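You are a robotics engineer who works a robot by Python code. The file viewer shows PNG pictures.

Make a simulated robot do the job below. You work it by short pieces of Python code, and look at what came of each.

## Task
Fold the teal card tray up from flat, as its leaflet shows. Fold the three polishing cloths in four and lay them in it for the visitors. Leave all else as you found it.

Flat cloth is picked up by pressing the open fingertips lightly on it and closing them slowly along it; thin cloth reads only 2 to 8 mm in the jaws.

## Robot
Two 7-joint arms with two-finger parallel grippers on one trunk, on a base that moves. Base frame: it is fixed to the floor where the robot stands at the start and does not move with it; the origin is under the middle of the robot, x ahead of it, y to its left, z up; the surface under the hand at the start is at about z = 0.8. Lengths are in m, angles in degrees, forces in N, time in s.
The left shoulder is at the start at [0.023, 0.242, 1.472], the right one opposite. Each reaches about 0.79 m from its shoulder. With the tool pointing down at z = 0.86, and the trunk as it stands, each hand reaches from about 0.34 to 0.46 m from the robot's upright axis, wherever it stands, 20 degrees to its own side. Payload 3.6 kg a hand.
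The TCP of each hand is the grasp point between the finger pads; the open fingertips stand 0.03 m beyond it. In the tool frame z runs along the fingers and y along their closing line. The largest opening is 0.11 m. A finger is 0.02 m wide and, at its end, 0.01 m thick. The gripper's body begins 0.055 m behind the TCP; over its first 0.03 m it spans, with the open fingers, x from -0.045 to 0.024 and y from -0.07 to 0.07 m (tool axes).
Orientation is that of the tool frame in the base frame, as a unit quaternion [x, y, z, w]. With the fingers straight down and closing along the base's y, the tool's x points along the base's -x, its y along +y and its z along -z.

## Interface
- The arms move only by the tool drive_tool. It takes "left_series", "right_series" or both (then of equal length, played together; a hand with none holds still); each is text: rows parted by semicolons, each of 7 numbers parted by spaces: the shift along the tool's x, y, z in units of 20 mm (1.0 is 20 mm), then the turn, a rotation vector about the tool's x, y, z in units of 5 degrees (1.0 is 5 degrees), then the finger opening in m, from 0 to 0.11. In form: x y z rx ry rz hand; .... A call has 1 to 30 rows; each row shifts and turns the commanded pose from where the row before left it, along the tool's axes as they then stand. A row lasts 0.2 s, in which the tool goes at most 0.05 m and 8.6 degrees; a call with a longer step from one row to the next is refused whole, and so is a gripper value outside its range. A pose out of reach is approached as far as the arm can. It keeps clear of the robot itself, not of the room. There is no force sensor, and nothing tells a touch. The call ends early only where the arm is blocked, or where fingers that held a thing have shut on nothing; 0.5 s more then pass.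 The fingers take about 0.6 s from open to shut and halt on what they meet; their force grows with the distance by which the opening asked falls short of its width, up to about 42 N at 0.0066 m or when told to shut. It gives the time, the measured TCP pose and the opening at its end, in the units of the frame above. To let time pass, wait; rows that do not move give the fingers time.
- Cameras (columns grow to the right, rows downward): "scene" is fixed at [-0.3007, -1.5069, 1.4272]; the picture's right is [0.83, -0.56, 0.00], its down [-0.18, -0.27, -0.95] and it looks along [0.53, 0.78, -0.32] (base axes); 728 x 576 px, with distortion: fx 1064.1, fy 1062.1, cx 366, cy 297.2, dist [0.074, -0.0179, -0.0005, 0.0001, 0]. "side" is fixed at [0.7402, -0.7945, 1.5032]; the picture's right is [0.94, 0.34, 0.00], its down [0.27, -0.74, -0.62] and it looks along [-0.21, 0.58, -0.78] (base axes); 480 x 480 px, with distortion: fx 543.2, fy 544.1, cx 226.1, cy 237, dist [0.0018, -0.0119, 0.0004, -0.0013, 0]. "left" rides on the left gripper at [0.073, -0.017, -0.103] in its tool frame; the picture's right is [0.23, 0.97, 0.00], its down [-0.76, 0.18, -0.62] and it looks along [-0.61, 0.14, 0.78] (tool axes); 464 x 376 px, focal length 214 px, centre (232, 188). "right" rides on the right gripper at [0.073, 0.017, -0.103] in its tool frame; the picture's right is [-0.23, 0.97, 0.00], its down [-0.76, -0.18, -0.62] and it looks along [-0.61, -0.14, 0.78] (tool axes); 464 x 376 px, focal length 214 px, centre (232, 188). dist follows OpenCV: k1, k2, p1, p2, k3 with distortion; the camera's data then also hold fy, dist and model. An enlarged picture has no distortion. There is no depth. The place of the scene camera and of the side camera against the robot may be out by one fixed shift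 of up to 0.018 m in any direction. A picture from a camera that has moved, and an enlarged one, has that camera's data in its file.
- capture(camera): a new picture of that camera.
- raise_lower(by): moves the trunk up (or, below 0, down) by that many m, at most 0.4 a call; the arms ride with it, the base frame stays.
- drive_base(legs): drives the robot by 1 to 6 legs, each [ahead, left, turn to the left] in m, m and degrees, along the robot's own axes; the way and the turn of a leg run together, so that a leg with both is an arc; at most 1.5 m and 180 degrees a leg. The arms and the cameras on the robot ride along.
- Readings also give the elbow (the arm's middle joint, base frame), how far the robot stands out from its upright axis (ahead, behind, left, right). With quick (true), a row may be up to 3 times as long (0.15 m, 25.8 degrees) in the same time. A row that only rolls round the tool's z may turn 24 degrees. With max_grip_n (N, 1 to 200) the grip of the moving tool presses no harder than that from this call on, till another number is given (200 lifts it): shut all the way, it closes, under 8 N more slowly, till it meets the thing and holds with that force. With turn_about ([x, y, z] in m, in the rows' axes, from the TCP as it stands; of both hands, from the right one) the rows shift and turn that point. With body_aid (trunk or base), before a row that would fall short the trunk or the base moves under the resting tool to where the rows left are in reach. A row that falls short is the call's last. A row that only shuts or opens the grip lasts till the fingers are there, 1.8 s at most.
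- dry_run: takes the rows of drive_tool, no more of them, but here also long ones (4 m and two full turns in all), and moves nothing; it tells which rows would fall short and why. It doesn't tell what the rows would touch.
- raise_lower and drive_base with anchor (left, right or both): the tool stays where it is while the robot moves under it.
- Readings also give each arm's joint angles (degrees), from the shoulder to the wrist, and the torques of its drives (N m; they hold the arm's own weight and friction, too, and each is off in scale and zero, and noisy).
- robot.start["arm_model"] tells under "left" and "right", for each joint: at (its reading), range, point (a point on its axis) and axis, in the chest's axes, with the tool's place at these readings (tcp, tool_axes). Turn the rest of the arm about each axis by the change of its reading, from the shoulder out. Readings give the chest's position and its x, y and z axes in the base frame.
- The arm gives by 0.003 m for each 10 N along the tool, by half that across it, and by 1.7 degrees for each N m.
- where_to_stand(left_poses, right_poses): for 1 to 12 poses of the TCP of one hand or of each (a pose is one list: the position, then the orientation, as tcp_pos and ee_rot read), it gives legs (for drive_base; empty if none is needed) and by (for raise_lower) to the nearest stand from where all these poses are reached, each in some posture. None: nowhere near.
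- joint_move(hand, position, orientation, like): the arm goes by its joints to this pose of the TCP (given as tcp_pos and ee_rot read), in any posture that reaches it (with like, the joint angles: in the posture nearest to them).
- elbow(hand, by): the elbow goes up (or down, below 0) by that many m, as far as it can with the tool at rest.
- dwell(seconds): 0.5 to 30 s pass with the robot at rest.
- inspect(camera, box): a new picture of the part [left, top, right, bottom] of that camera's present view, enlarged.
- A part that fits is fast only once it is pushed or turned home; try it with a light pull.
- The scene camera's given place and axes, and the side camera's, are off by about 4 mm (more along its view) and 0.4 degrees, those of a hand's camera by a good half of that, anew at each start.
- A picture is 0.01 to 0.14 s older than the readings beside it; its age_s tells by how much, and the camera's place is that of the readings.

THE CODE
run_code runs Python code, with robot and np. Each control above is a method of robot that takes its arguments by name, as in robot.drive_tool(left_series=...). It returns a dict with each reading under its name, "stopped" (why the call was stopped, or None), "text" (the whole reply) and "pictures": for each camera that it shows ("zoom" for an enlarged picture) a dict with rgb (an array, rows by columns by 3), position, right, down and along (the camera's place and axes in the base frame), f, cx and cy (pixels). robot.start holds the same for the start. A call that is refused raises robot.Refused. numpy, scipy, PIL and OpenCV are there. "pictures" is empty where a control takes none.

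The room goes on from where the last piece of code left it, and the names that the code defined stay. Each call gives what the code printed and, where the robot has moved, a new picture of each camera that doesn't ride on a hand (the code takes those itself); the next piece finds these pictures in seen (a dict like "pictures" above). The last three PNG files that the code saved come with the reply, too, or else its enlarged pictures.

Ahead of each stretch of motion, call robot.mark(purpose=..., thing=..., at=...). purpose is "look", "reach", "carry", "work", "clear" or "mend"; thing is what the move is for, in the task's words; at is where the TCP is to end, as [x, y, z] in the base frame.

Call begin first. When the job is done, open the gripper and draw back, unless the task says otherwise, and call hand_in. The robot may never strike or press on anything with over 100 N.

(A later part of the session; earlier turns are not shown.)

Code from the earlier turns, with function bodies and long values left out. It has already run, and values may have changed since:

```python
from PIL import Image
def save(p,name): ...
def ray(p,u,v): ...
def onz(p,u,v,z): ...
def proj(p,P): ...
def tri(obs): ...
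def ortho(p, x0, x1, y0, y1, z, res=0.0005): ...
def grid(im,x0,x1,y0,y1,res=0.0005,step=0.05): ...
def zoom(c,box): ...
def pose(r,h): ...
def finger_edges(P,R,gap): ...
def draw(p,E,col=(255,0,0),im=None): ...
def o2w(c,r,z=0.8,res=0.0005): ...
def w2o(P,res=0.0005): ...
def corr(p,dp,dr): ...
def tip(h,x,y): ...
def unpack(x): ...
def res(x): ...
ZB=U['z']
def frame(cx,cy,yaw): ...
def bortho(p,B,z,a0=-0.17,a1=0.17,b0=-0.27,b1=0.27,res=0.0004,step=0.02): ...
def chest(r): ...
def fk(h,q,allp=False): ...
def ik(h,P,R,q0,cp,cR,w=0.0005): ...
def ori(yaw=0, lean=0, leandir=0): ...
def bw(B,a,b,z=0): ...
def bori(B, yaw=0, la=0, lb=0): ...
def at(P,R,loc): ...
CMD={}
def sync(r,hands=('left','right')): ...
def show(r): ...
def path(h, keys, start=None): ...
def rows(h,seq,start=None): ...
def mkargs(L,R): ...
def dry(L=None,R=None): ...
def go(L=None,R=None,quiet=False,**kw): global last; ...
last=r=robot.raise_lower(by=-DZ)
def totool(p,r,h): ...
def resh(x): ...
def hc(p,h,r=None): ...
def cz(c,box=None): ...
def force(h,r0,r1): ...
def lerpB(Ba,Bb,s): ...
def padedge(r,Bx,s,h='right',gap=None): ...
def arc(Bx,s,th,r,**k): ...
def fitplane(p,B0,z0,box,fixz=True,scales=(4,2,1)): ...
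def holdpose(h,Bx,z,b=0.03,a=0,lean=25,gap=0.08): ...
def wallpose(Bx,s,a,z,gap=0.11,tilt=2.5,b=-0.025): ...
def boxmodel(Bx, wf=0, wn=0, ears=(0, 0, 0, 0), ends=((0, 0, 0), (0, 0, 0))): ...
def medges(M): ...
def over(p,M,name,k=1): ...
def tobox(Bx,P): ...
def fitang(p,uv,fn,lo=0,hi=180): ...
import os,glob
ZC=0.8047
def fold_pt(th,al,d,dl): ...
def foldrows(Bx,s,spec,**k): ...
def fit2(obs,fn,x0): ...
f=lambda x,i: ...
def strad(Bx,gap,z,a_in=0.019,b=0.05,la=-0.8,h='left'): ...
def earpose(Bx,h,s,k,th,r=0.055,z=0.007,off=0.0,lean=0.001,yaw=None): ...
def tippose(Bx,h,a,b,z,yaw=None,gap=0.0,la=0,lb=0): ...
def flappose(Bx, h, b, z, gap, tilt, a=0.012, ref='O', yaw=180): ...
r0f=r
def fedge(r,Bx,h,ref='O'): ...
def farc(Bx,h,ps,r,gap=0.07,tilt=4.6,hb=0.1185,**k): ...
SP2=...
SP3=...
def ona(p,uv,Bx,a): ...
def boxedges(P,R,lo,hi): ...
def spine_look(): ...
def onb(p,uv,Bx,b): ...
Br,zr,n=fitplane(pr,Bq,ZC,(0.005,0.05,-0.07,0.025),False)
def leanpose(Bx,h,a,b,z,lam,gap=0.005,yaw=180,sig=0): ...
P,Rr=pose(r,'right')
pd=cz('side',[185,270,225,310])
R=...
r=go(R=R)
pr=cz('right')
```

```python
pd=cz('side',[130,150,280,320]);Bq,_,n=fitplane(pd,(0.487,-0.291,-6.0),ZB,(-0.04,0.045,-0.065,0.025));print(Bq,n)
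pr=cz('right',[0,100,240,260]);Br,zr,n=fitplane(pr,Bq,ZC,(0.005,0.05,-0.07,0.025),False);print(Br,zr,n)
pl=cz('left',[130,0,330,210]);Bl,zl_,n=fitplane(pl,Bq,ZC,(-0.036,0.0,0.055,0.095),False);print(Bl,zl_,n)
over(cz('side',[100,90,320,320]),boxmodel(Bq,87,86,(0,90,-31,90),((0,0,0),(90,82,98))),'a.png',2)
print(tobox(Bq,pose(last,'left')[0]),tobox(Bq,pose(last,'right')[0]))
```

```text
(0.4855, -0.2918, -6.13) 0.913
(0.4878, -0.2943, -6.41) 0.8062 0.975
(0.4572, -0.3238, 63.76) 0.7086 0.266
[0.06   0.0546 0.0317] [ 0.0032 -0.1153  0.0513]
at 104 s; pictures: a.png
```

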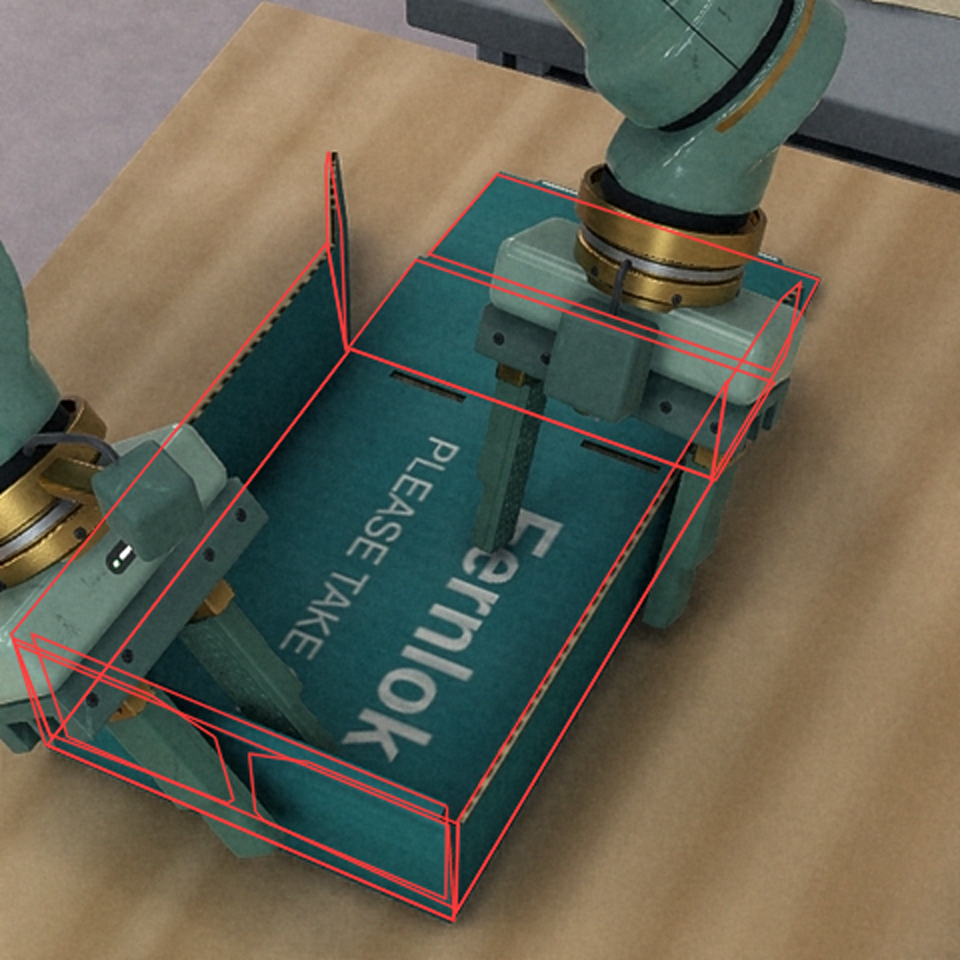

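```python
BR=(0.4866,-0.2935,-6.3);BL=(0.4855,-0.2903,-6.15)
hold1=flappose(BR,'right',0.124,0.006,0.075,0,a=0.0);hold2=flappose(BR,'right',0.1215,-0.0045,0.075,0,a=0.0)
R=path('right',[(5,)+flappose(BR,'right',0.127,0.017,0.06,0,a=0.0),(3,)+hold1,(3,)+hold2])
P0,R0,g0=CMD['left']
e0=earpose(BL,'left',1,1,0,off=0.012,lean=0.004)
L=path('left',[(2,P0+[0.001,0.012,0.03],R0,0.078),(3,)+tippose(BL,'left',0.064,0.1,0.078,gap=0.07,lb=12),(3,)+tippose(BL,'left',0.113,0.155,0.072,gap=0.0,lb=2),(3,e0[0]+[0,0,0.015],e0[1],0.0),(2,)+e0])
for (P,Rr,g) in L: print(tobox(BL,P+Rr.apply([0,-g/2-.011,.03])),tobox(BL,P+Rr.apply([0,-g/2,.03]))[0],tobox(BL,P+Rr.apply([0,g/2,.03])))
dry(L,R)
```

```text
[0.0123 0.0482 0.0204] 0.023314394171780408 [0.0957 0.0428 0.0204]
[0.0095 0.0556 0.0354] 0.020489527588431894 [0.0983 0.0499 0.0354]
[0.0114 0.0677 0.0531] 0.022341529918735715 [0.0976 0.064  0.0529]
[0.014  0.0835 0.0709] 0.02504528332961537 [0.0977 0.0817 0.0708]
[0.018  0.1    0.0787] 0.028999999999999995 [0.099  0.1    0.0787]
[0.0432 0.1195 0.0777] 0.05424949892404415 [0.1009 0.1195 0.0777]
[0.0773 0.1405 0.0756] 0.08827479904487155 [0.1116 0.1405 0.0756]
[0.102  0.155  0.0727] 0.11299999999999998 [0.113  0.155  0.0727]
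[0.104  0.1619 0.0605] 0.11501845240805254 [0.115  0.1619 0.0605]
[0.1053 0.1672 0.0394] 0.11627033731513735 [0.1163 0.1672 0.0394]
[0.1057 0.1695 0.0227] 0.11669999999999998 [0.1167 0.1695 0.0227]
[0.1057 0.1695 0.0136] 0.11669999999999998 [0.1167 0.1695 0.0136]
[0.1057 0.1695 0.0077] 0.11669999999999998 [0.1167 0.1695 0.0077]
every row is in reach
at 104 s; pictures: scene, side
```

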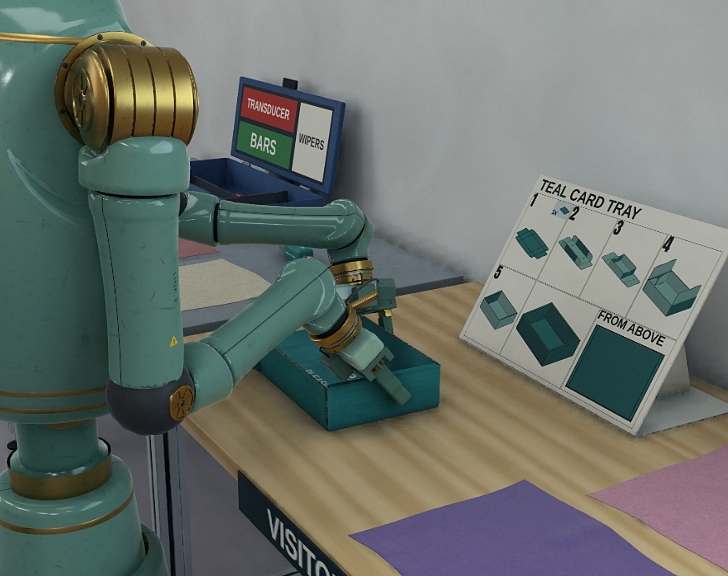

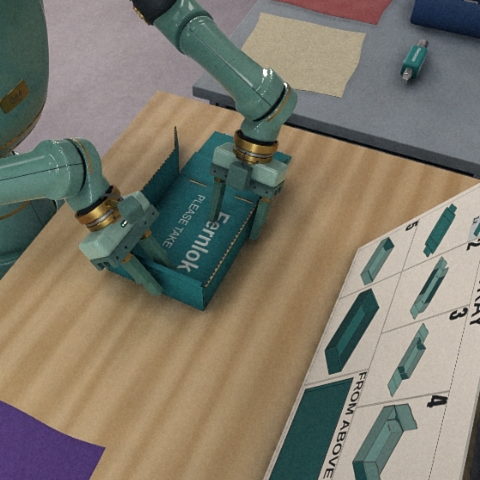

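```python
L=path('left',[(2,P0+[0.005,0.012,0.03],R0,0.08),(3,)+tippose(BL,'left',0.068,0.1,0.078,gap=0.07,lb=12),(3,)+tippose(BL,'left',0.115,0.155,0.074,gap=0.0,lb=2),(3,e0[0]+[0.001,0,0.015],e0[1],0.0),(2,)+e0])
robot.mark(purpose='reach',thing='far left ear of the tray',at=list(L[-1][0]))
r=go(L,R,max_grip_n=200)
pd=cz('side',[100,90,320,320]);Bq,_,n=fitplane(pd,Bq,ZB,(-0.04,0.045,0.0,0.095));print(Bq,n)
over(pd,boxmodel(Bq,86,86,(0,90,-31,90),((0,0,0),(90,82,98))),'a.png',2)
pl=cz('left');over(pl,boxmodel(BL,86,86,(0,90,-31,90),((0,0,0),(90,82,98))),'b.png',2)
```

```text
t 107.2 stopped None base [0.0591, -0.2704, -3.7] chest z 1.2818
left [ 0.618  -0.1348  0.8402] err mm [-1.7 -0.5 -1.5] deg [-0.  -0.3 -0. ] gap 0.0 q [52.3, 12.8, -51.8, 52.7, 73.4, -99.4, -33.3] tq [16.48, 0.36, 4.36, 4.31, 0.02, -0.13, 0.13]
right [ 0.4779 -0.377   0.8343] err mm [ 0.4 -1.2  4.1] deg [-0.3 -1.2  0.2] gap 0.0739 q [20.1, -6.1, -23.3, 85.6, 135.2, 126.6, -18.3] tq [5.49, -4.61, -1.3, 2.23, 0.4, -0.09, 0.16]
(0.4847, -0.2913, -6.02) 0.649
at 107 s; pictures: scene, side, a.png, b.png
```

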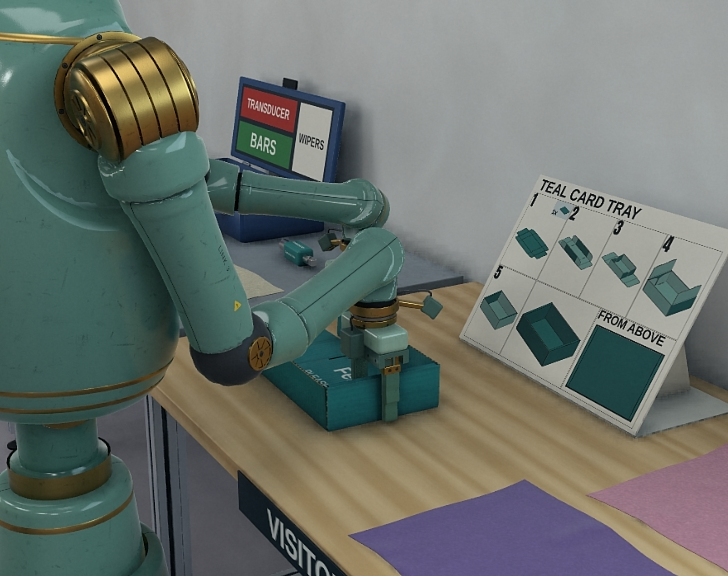

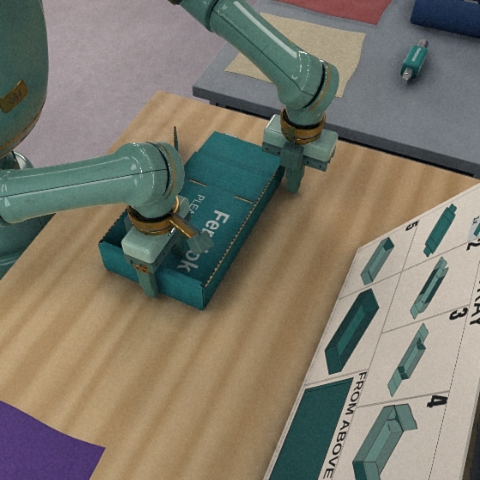

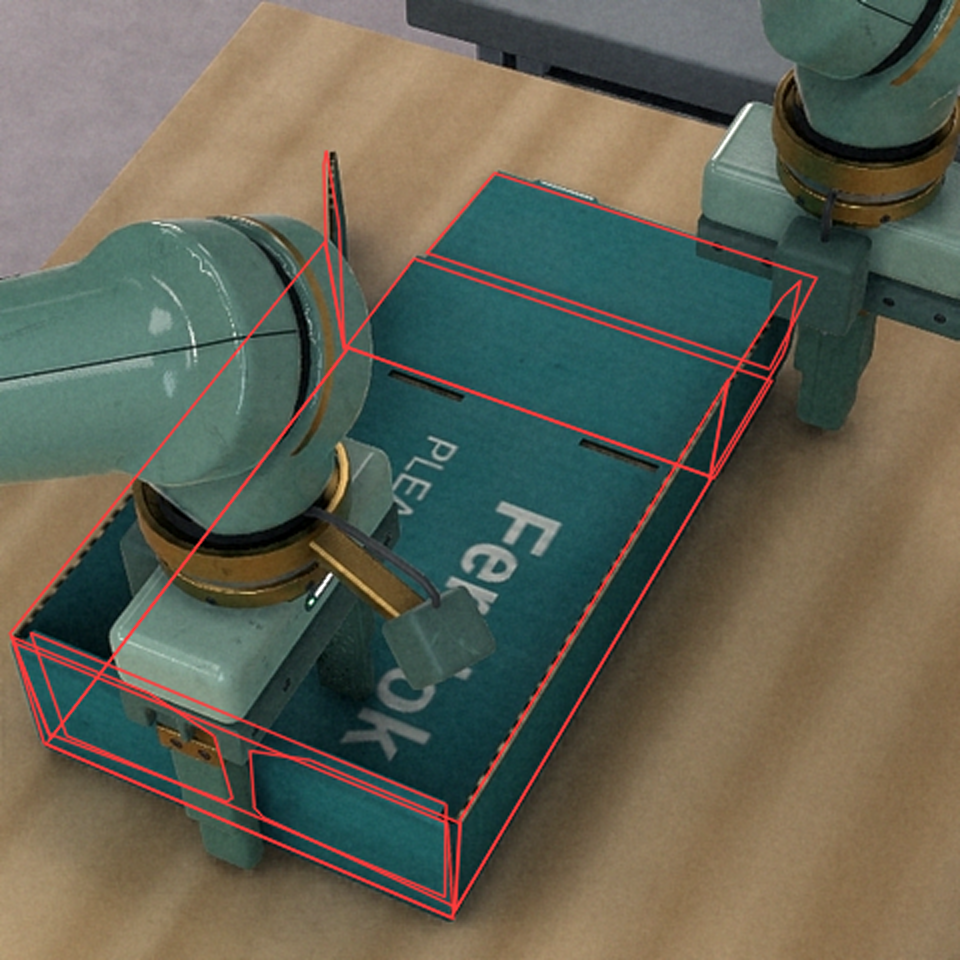

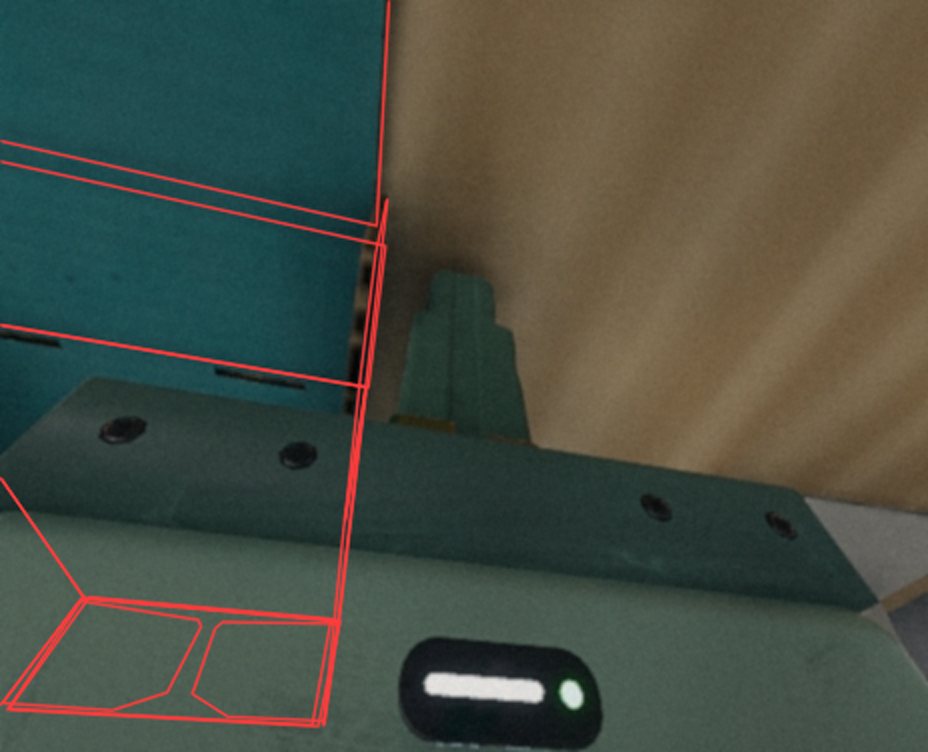

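```python
L=[earpose(BL,'left',1,1,t,lean=l) for t,l in[(0,0.004),(14,0.002),(32,0.001),(52,0.0),(73,0.0),(94,0.0),(114,0.0),(132,0.0),(148,0.0),(160,0.0),(166,0.0),(166,0.0)]]
dry(L)
robot.mark(purpose='work',thing='far left ear of the tray',at=list(L[-1][0]))
r=go(L)
pl=cz('left');over(pl,boxmodel(BL,87,86,(163,90,-31,90),((0,0,0),(90,82,98))),'b.png',2)
print(fitplane(cz('left',[0,0,240,200]),BL,ZC,(-0.07,0.03,0.04,0.12),False))
```

```text
every row is in reach
t 110.4 stopped None base [0.0591, -0.2703, -3.7] chest z 1.2818
left [ 0.549  -0.2315  0.8399] err mm [-0.5  0.2 -1.8] deg [ 0.1 -0.2  0.1] gap 0.0 q [46.7, 7.9, -56.8, 67.0, 72.4, -107.3, -13.1] tq [15.16, -2.59, 4.9, 4.33, -0.03, -0.03, 0.06]
right [ 0.478  -0.3766  0.8342] err mm [ 0.5 -0.8  4. ] deg [-0.2 -1.3  0.2] gap 0.074 q [20.1, -6.2, -23.3, 85.6, 135.2, 126.6, -18.3] tq [5.07, -4.31, -1.15, 2.59, 0.22, 0.02, 0.17]
((0.4845, -0.2889, -6.33), 0.8051, 0.927)
at 110 s; pictures: scene, side, b.png
```

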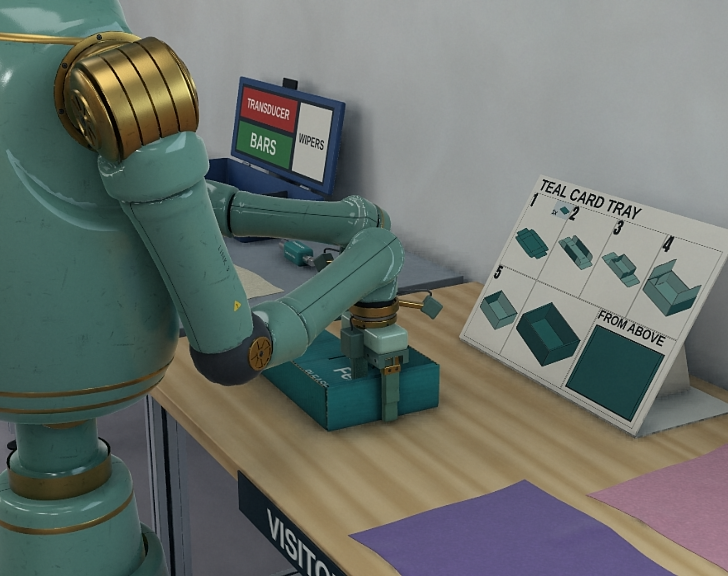

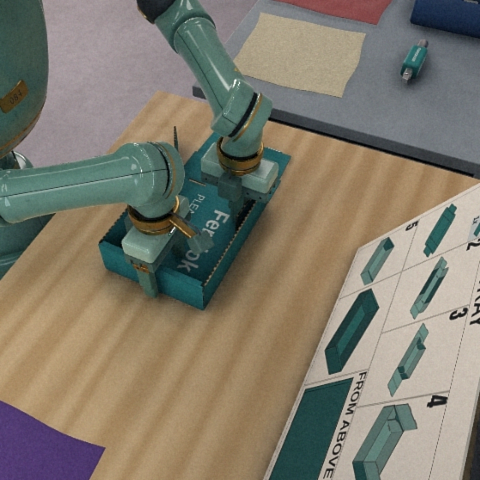

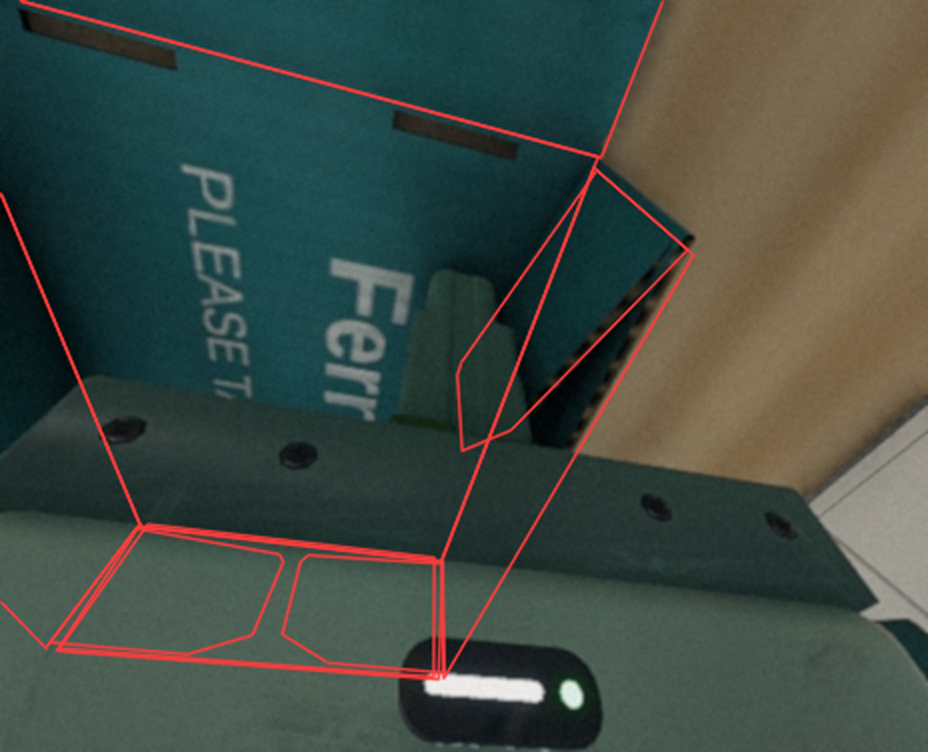

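```python
BL=(0.4845,-0.2887,-6.25)
L=[earpose(BL,'left',1,1,t,r=rr,lean=0) for t,rr in[(156,0.056),(136,0.058),(112,0.06),(88,0.063),(68,0.072)]]
L+=[tippose(BL,'left',a,b,0.008) for a,b in[(0.005,0.177),(-0.035,0.197),(-0.078,0.21),(-0.12,0.213),(-0.15,0.201),(-0.16,0.18),(-0.155,0.158)]]
L+=[earpose(BL,'left',-1,1,-31,off=0.006,lean=0.004,z=0.008)]
robot.mark(purpose='reach',thing='near left ear of the tray',at=list(L[-1][0]))
r=go(L,quiet=True)
over(cz('side',[100,90,320,320]),boxmodel(Bq,87,87,(87,90,-31,90),((0,0,0),(90,82,98))),'a.png',2)
L=[earpose(BL,'left',-1,1,t,lean=l,z=0.008) for t,l in[(-22,0.003),(-4,0.001),(15,0.0),(35,0.0),(55,0.0),(75,0.0),(95,0.0),(114,0.0),(132,0.0),(148,0.0),(160,0.0),(166,0.0),(166,0.0)]]
dry(L)
```

```text
every row is in reach
at 113 s; pictures: scene, side, a.png
```

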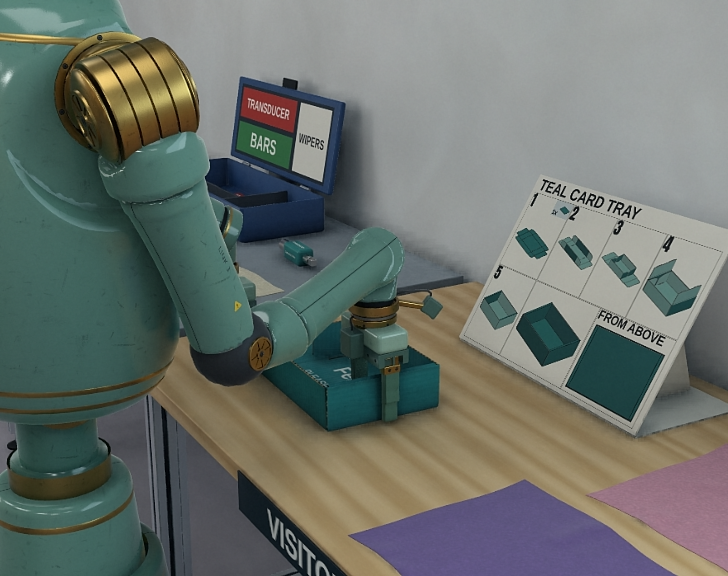

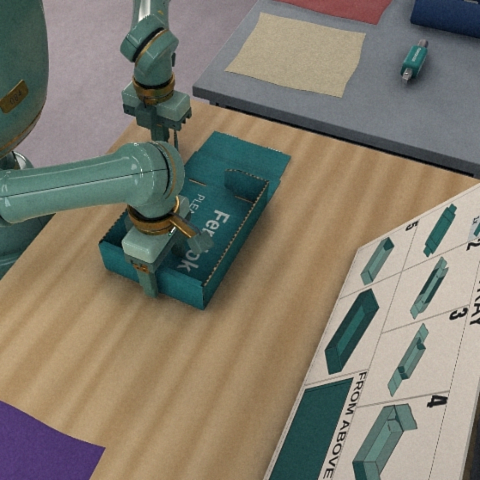

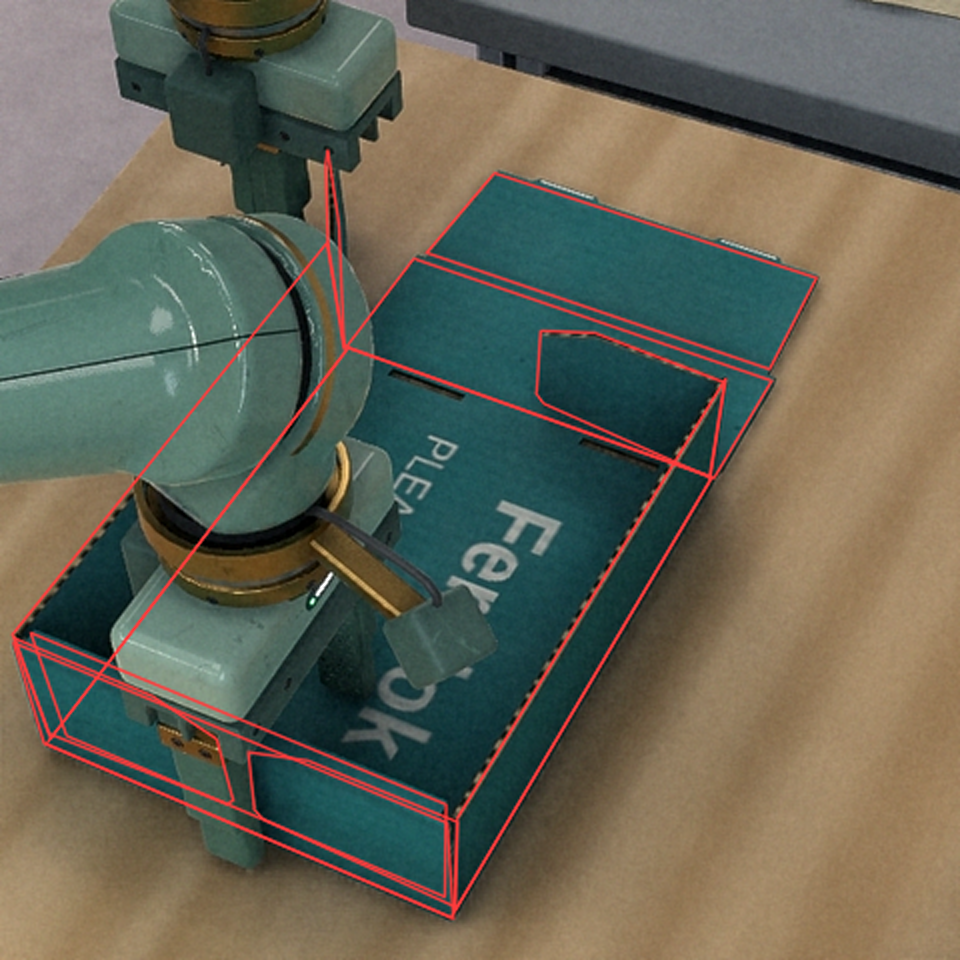

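```python
robot.mark(purpose='work',thing='near left ear of the tray',at=list(L[-1][0]))
r=go(L,quiet=True)
over(cz('left'),boxmodel(BL,87,87,(87,90,163,90),((0,0,0),(90,82,98))),'c.png',2)
L=[earpose(BL,'left',-1,1,t,r=rr,lean=0) for t,rr in[(156,0.056),(136,0.058),(112,0.06),(88,0.062),(66,0.068)]]
k1=flappose(BL,'left',0.257,0.008,0.07,4.2,a=0.0)
ka=tippose(BL,'left',-0.022,0.2,0.013,yaw=-115,gap=0.015)
L+=path('left',[(3,)+ka,(7,k1[0]+[0,0,0.003],bori(BL,-173,0,4),0.07),(1,)+k1],start=L[-1])
T=[flappose(BL,'left',b,z,g,t,ref=rf,a=0) for b,z,g,t,rf in[(0.2,0.06,0.07,10,'O'),(0.25,0.01,0.0,12,'I'),(0.178,0.068,0.026,27,'I'),(0.12,0.091,0.05,35,'I'),(0.122,0.05,0.05,18,'O'),(0.122,0.03,0.04,0,'O')]]+[leanpose(BL,'left',0.005,0.115,0.04,38,sig=5)]
dry(L);dry(L+T)
```

```text
every row is in reach
every row is in reach
at 116 s; pictures: scene, side, c.png
```

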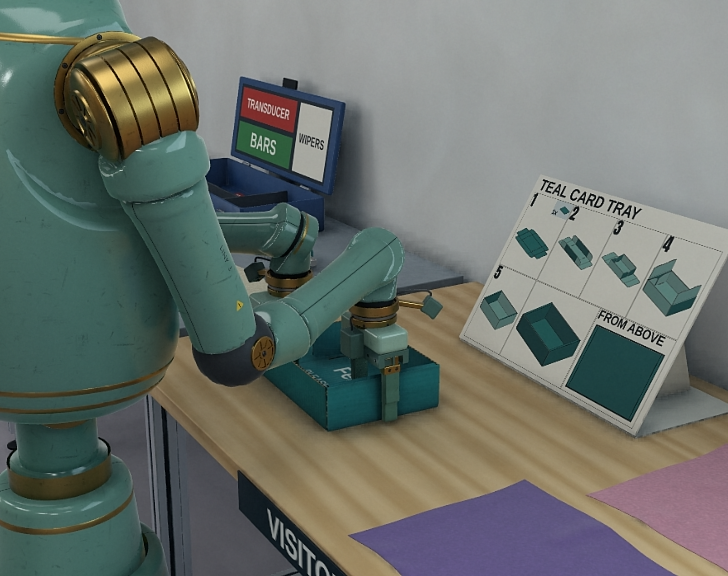

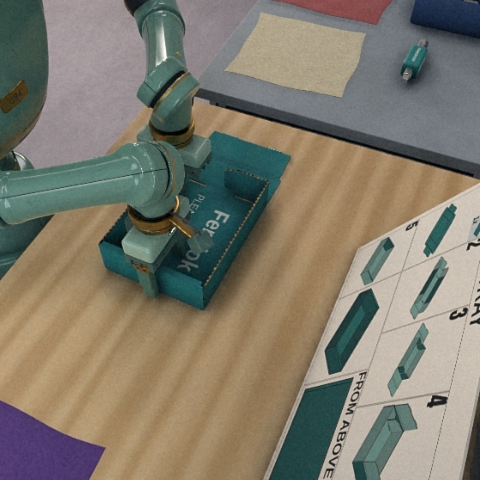

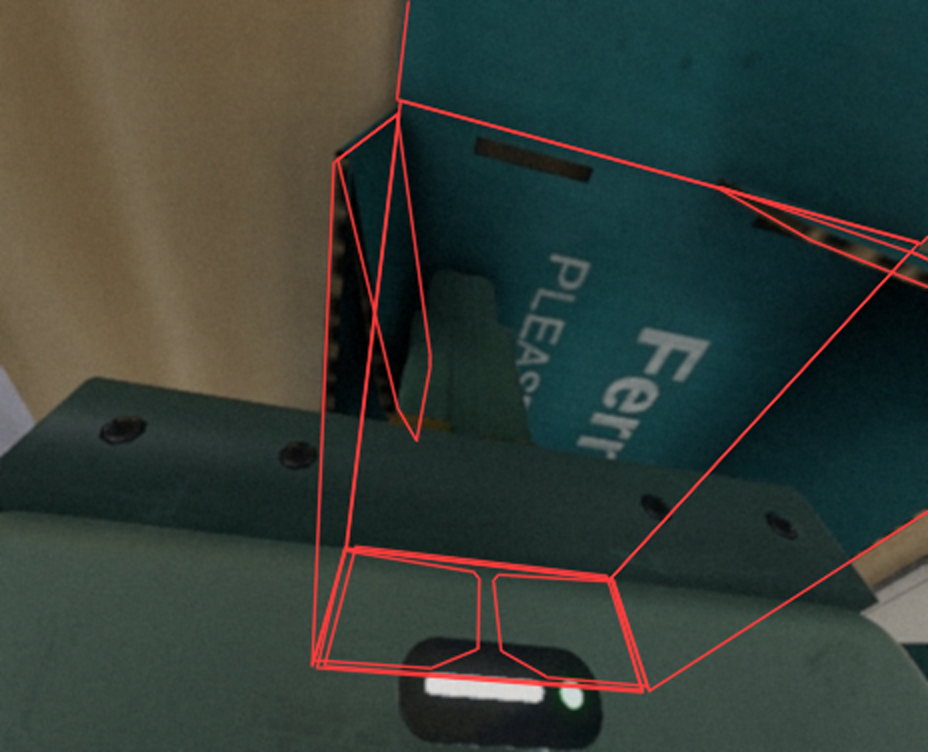

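```python
robot.mark(purpose='reach',thing='left end wall of the tray',at=list(L[-1][0]))
R=[CMD['right']]*13+[flappose(BR,'right',0.121,z,0.075,0,a=0.0) for z in(-0.0055,-0.0065,-0.007)]
r=go(L,R);r0f=r
pl=cz('left');over(pl,boxmodel(BL,87,87,(87,90,87,90),((0,0,0),(90,82,98))),'c.png',2)
pl=cz('left',[100,10,330,220]);print(fitplane(pl,BL,ZC,(0.025,0.095,0.16,0.26),False))
Image.fromarray(np.clip(bortho(pl,BL,0.805,-0.1,0.11,0.1,0.29,0.00025,0.01).astype(float)*1.5,0,255).astype(np.uint8)).save('b.png')
over(cz('side',[100,90,320,320]),boxmodel(Bq,87,87,(87,90,87,90),((0,0,0),(90,82,98))),'a.png',2)
```

```text
t 120.0 stopped None base [0.0591, -0.2704, -3.7] chest z 1.2816
left [ 0.5079 -0.0666  0.8438] err mm [-0.9  0.3 -1.5] deg [ 0.1 -0.  -0.1] gap 0.07 q [37.8, 38.2, -53.9, 91.8, 83.0, -100.3, -111.1] tq [11.93, 4.06, 6.16, 3.97, 0.12, 0.01, 0.1]
right [ 0.4782 -0.3764  0.8339] err mm [ 0.6 -1.1  6.2] deg [ 0.  -1.3  0.3] gap 0.0738 q [20.4, -5.6, -24.0, 85.5, 136.5, 126.3, -17.5] tq [4.05, -3.88, -1.14, 0.83, 0.29, -0.36, 0.17]
((0.4871, -0.2866, -4.82), 0.7495, 0.442)
at 120 s; pictures: scene, side, c.png, b.png, a.png
```

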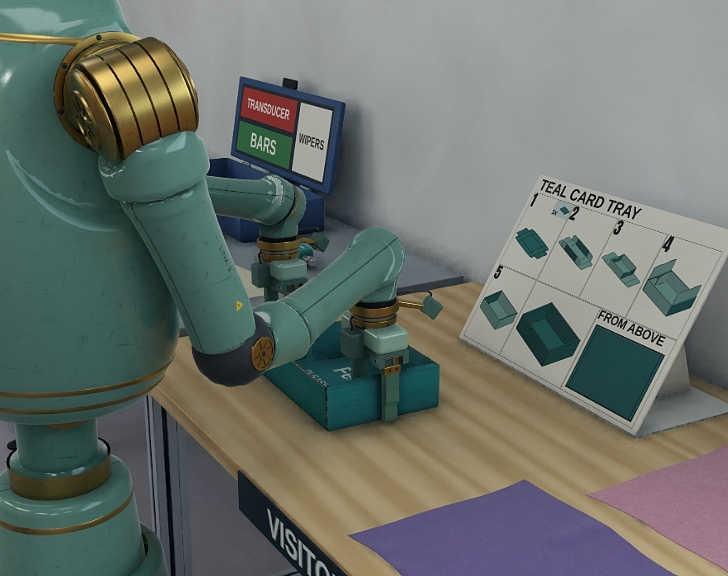

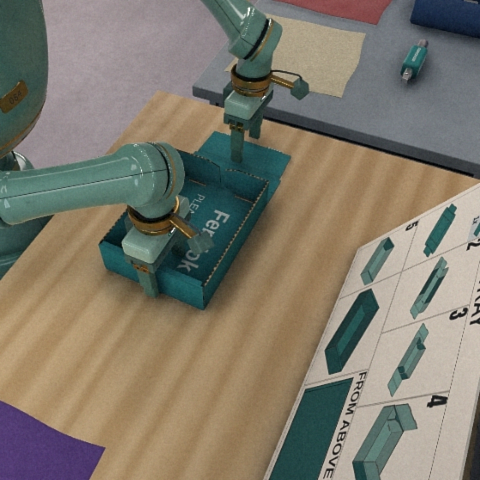

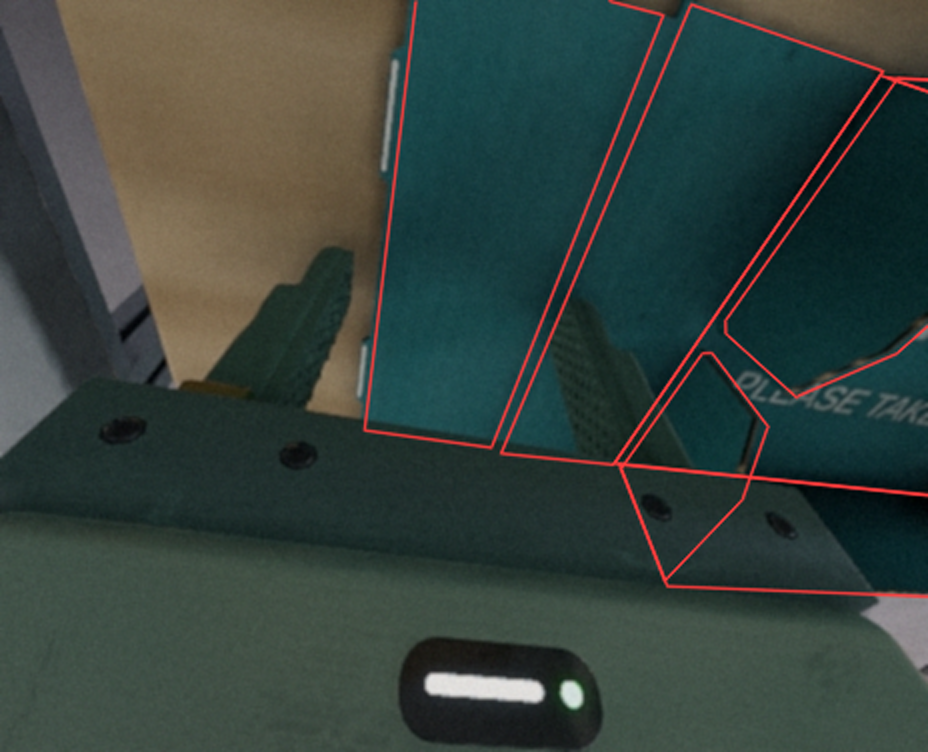

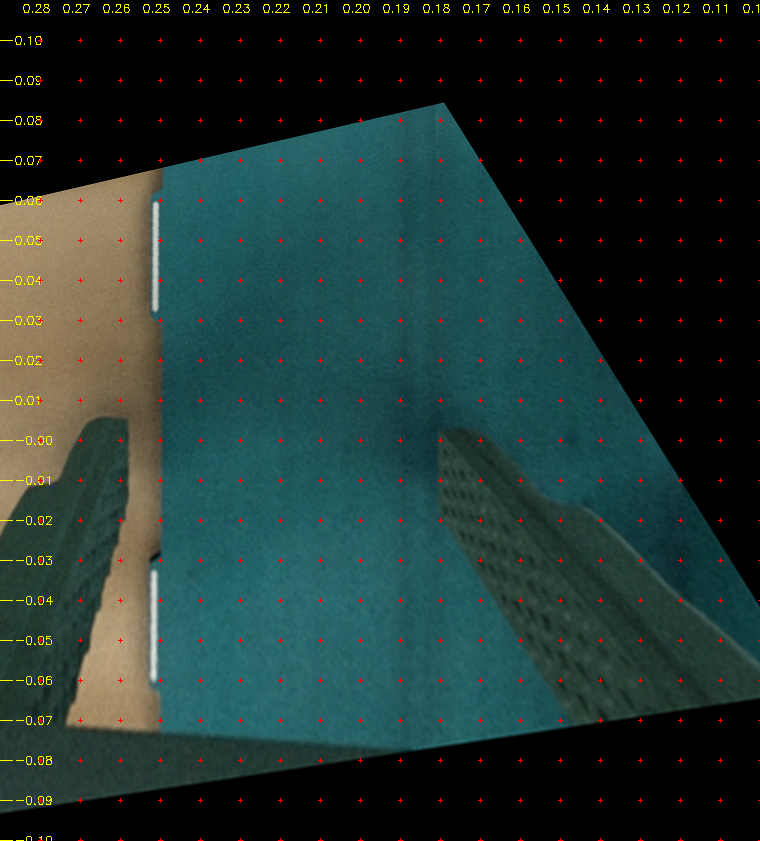

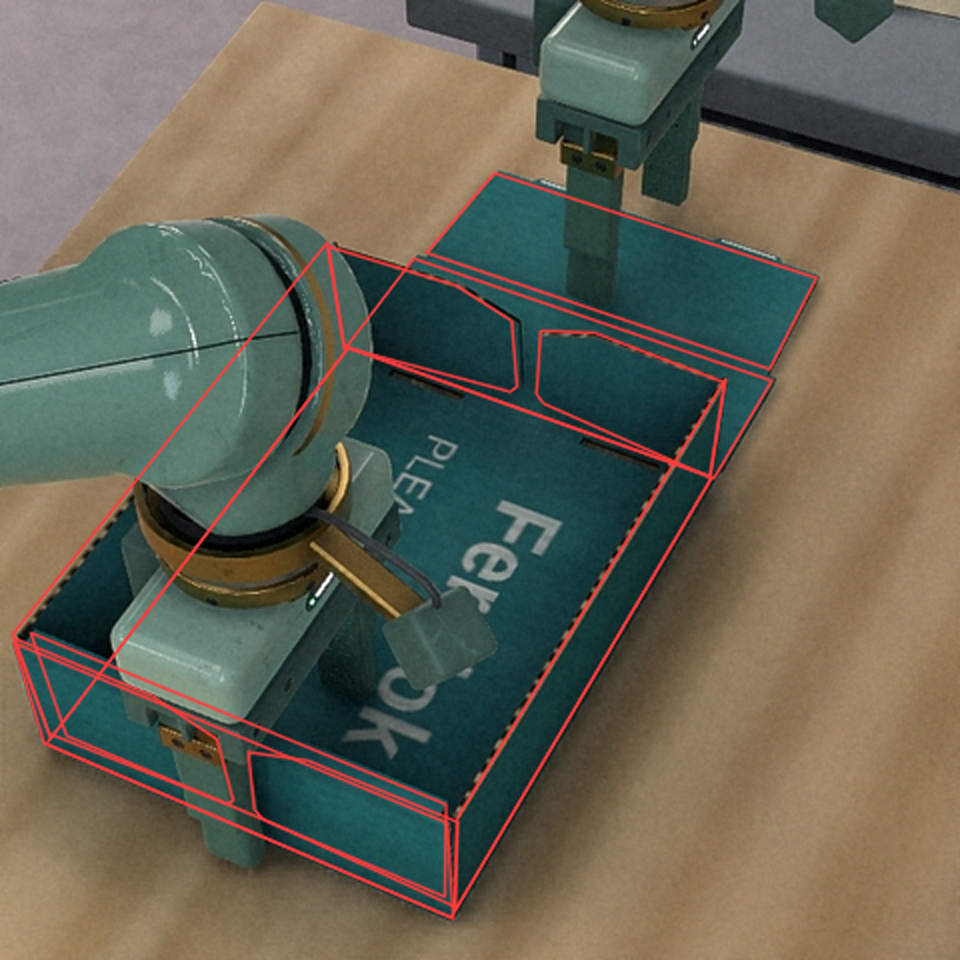

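```python
L=[flappose(BL,'left',b,z,0.07,t,a=0) for b,z,t in[(0.2555,0.001,4.0),(0.2535,-0.004,4.0),(0.249,-0.0055,4.3),(0.2442,-0.0055,4.8)]]
L+=[farc(BL,'left',p_,rr,hb=0.1845,tilt=5,a=0) for p_,rr in[(-2,0.0592),(4,0.0589),(12,0.0586)]]
robot.mark(purpose='work',thing='left end wall of the tray',at=list(farc(BL,'left',76,0.056,hb=0.1845,a=0)[0]))
r=go(L)
print(fedge(r,BL,'left'),force('left',r0f,r),force('right',r0f,r))
save(cz('side',[190,95,310,215]),'a.png')
save(cz('left',[130,100,210,160]),'b.png')
```

```text
t 121.7 stopped None base [0.0592, -0.2703, -3.7] chest z 1.2815
left [ 0.5066 -0.0754  0.8463] err mm [-0.6  6.2 -2.4] deg [ 1.  -0.2  0.2] gap 0.0714 q [38.3, 37.3, -54.6, 92.4, 82.8, -101.2, -109.0] tq [11.97, -3.7, 5.22, 6.93, 1.93, 2.24, 0.04]
right [ 0.4783 -0.3761  0.834 ] err mm [ 0.7 -0.8  6.3] deg [-0.1 -1.4  0.3] gap 0.0737 q [20.4, -5.5, -23.9, 85.5, 136.5, 126.4, -17.5] tq [3.85, -4.9, -1.57, 0.8, 0.38, -0.1, 0.2]
[-0.0013  0.2491  0.0091] [  0.5 -12.4  -2.2] [-1.1  0.6  0.9]
at 122 s; pictures: scene, side, a.png, b.png
```

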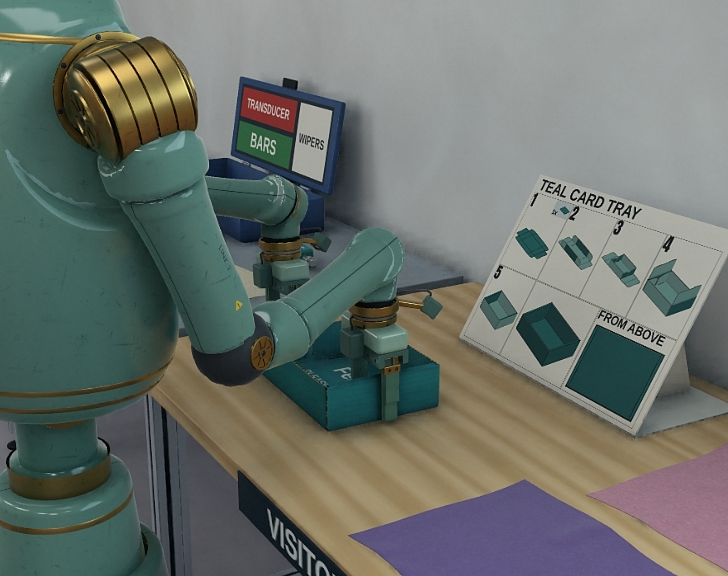

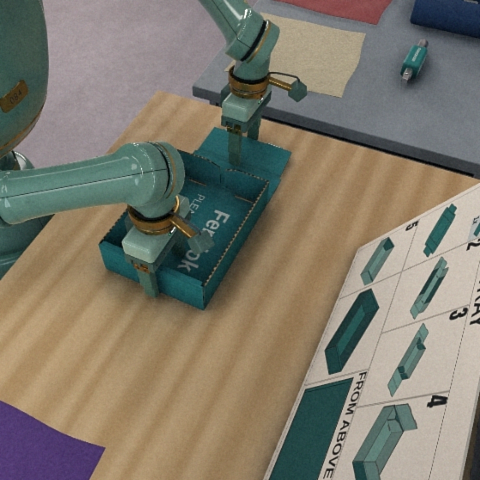

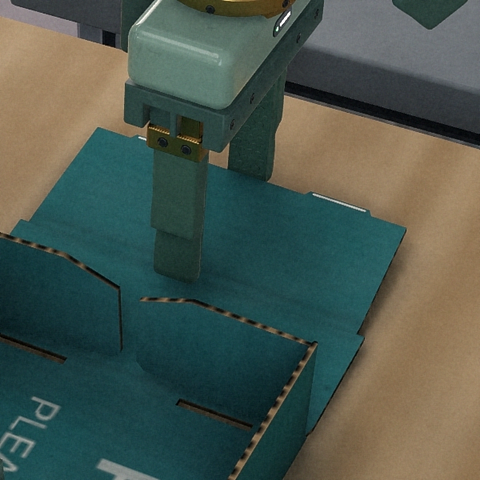

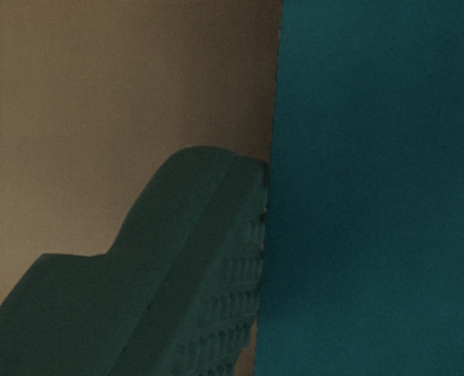

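```python
L=[farc(BL,'left',p_,rr,hb=0.1845,tilt=t,a=0) for p_,rr,t in[(20,0.0576,5),(29,0.057,5.2),(38,0.0568,5.6),(48,0.0566,6.5),(58,0.0563,8),(68,0.056,9.5),(76,0.056,10.5)]]
r=go(L)
print(fedge(r,BL,'left'),force('left',r0f,r))
over(cz('side',[170,85,310,225]),boxmodel(Bq,87,87,(87,90,87,90),((0,30,44),(90,82,98))),'a.png')
```

```text
t 123.6 stopped None base [0.0591, -0.2704, -3.7] chest z 1.2816
left [ 0.502  -0.1212  0.8928] err mm [-0.8  0.6 -1.1] deg [ 0.5 -0.3  0.3] gap 0.0703 q [40.8, 36.0, -53.2, 98.8, 89.9, -105.6, -101.9] tq [11.51, 1.68, 5.94, 4.4, 0.49, 0.52, 0.1]
right [ 0.4783 -0.3763  0.8339] err mm [ 0.7 -1.   6.2] deg [ 0.  -1.3  0.3] gap 0.0738 q [20.4, -5.6, -23.9, 85.5, 136.5, 126.3, -17.5] tq [3.93, -3.52, -1.27, 0.86, 0.21, -0.22, 0.19]
[-0.0008  0.199   0.0523] [ 0.3 -3.5 -1.6]
at 124 s; pictures: scene, side, a.png
```

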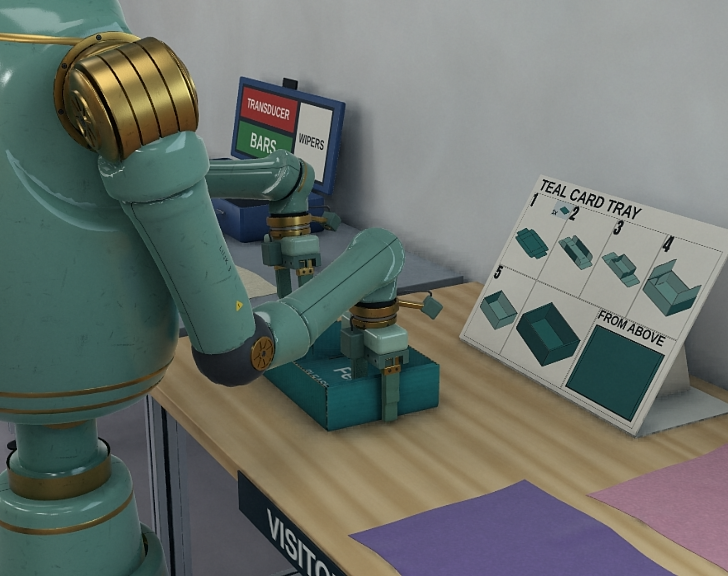

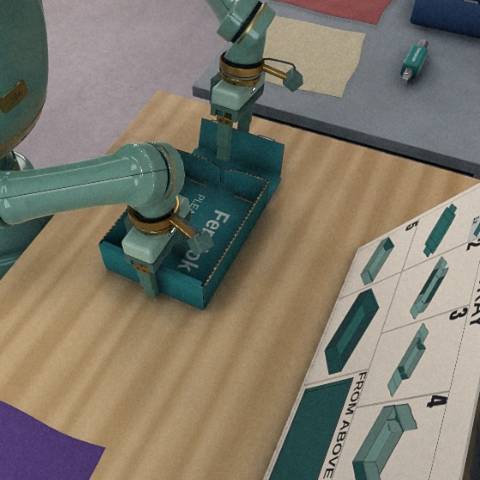

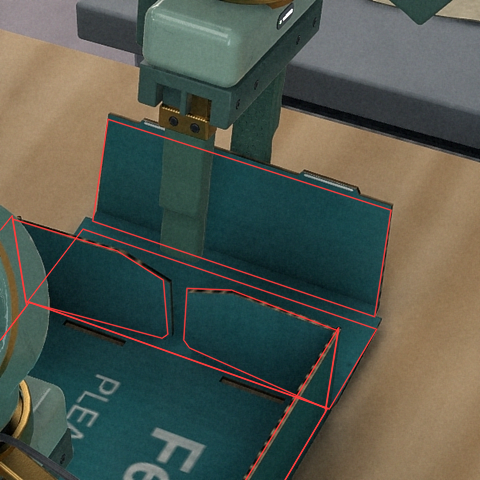

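```python
import inspect as _i
print(CMD)
print('SP2',SP2); print('SP3',SP3)
p=cz('side'); save(p,'a.png')
p2=cz('left'); save(p2,'b.png')
p3=cz('scene'); save(p3,'c.png')
```

```text
{'left': (array([ 0.5028, -0.1218,  0.8939]), Rotation.from_matrix(array([[ 0.9941, -0.107 , -0.0198],
                            [-0.1089, -0.9774, -0.1812],
                            [ 0.    ,  0.1822, -0.9833]])), 0.07), 'right': (array([ 0.4776, -0.3753,  0.8277]), Rotation.from_matrix(array([[ 0.994 , -0.1097,  0.    ],
                            [-0.1097, -0.994 ,  0.    ],
                            [-0.    ,  0.    , -1.    ]])), 0.075)}
SP2 [(0.246, 0.013, 12, 0), (0.236, 0.012, 13, 0), (0.228, 0.017, 15, 0), (0.218, 0.028, 18, 0), (0.207, 0.041, 21, 0.0), (0.194, 0.055, 24, 0.013), (0.178, 0.068, 27, 0.026), (0.16, 0.079, 30, 0.038), (0.14, 0.087, 33, 0.05), (0.12, 0.091, 35, 0.05), (0.1, 0.092, 35, 0.05), (0.084, 0.091, 35, 0.05), (0.0725, 0.09, 35, 0.05)]
SP3 [(0.1235, 0.051, 26, 0.05), (0.122, 0.05, 18, 0.05), (0.122, 0.047, 10, 0.05), (0.122, 0.041, 4, 0.047), (0.122, 0.034, 1, 0.042), (0.122, 0.027, 0, 0.036), (0.122, 0.022, 0, 0.029), (0.122, 0.019, 0, 0.023)]
at 124 s; pictures: a.png, b.png, c.png
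```

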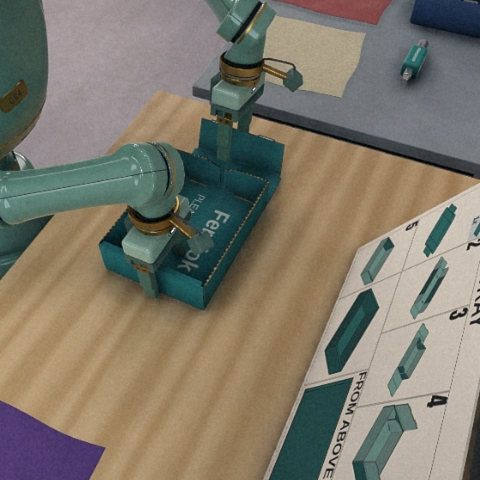

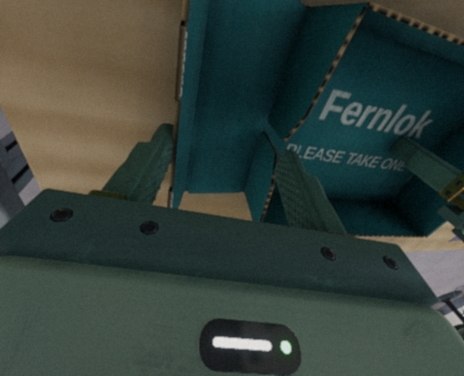

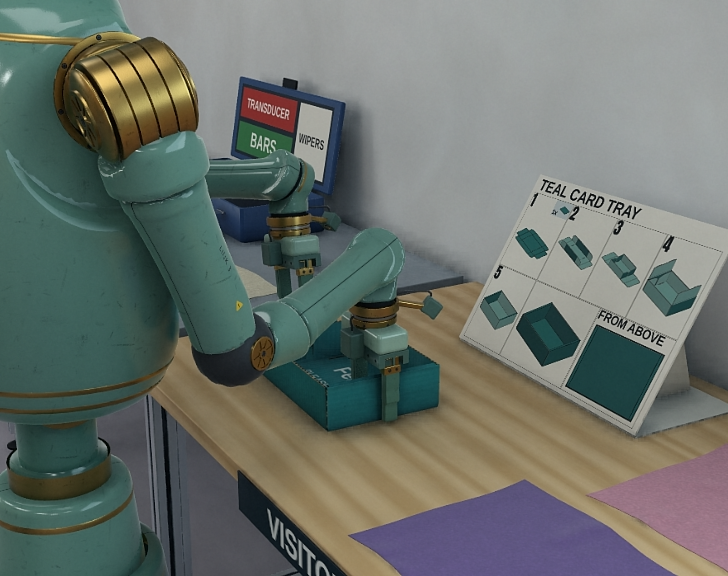

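```python
p=cz('side',[170,90,310,230]); save(p,'a.png')
p2=cz('left',[120,0,340,220]); save(p2,'b.png')
print(fedge(last,BL,'left','O'))
```

```text
[-0.0008  0.199   0.0523]
at 124 s; pictures: a.png, b.png
```

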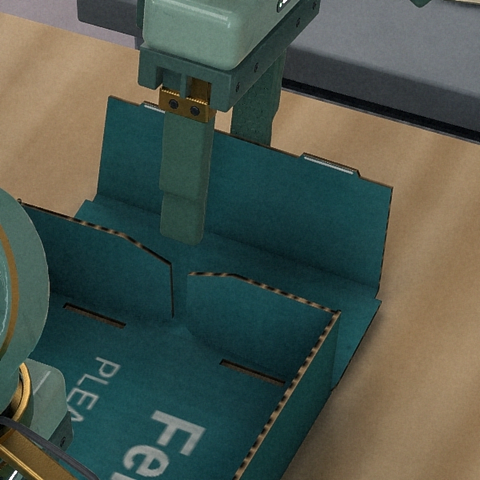

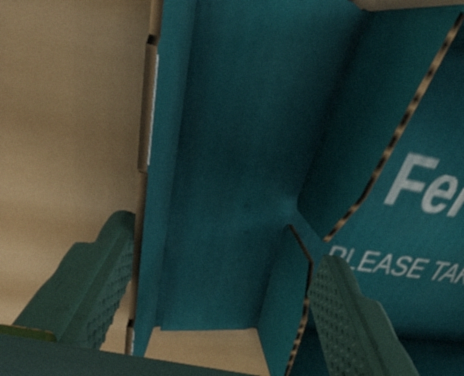

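```python
S=[farc(BL,'left',p,r,hb=0.1845,tilt=t,a=0) for p,r,t in ((66,.059,10.5),(54,.064,10.5),(43,.069,11))]
S+=path('left',[(2,*flappose(BL,'left',0.249,0.045,0.05,11.5,a=0)),(3,*flappose(BL,'left',0.256,0.043,0.0,12,a=0,ref='I')),(2,*flappose(BL,'left',0.256,0.02,0.0,12,a=0,ref='I'))],start=S[-1])
print(dry(S,None))
robot.mark(purpose='work',thing='teal card tray, left end flap',at=list(S[-1][0]))
r=go(S,None)
print(fedge(r,BL,'left','I'),force('left',r0f,r))
p=cz('side',[150,70,350,270]); save(p,'a.png')
p2=cz('left'); save(p2,'b.png')
```

```text
every row is in reach
None
t 125.9 stopped None base [0.0591, -0.2703, -3.7] chest z 1.2816
left [ 0.5135 -0.0167  0.8496] err mm [-0.7  0.4 -2.1] deg [0.2 0.1 0. ] gap 0.0 q [34.0, 44.6, -46.3, 89.2, 90.5, -93.9, -125.5] tq [11.95, 5.5, 6.54, 3.84, 0.12, 0.13, 0.1]
right [ 0.4783 -0.3762  0.8339] err mm [ 0.7 -0.9  6.2] deg [ 0.2 -1.3  0.3] gap 0.0739 q [20.4, -5.5, -23.9, 85.5, 136.6, 126.3, -17.5] tq [3.93, -4.0, -1.2, 0.71, 0.1, -0.28, 0.21]
[-0.0009  0.2564  0.0178] [0.1 0.6 0.9]
at 126 s; pictures: scene, side, a.png, b.png
```

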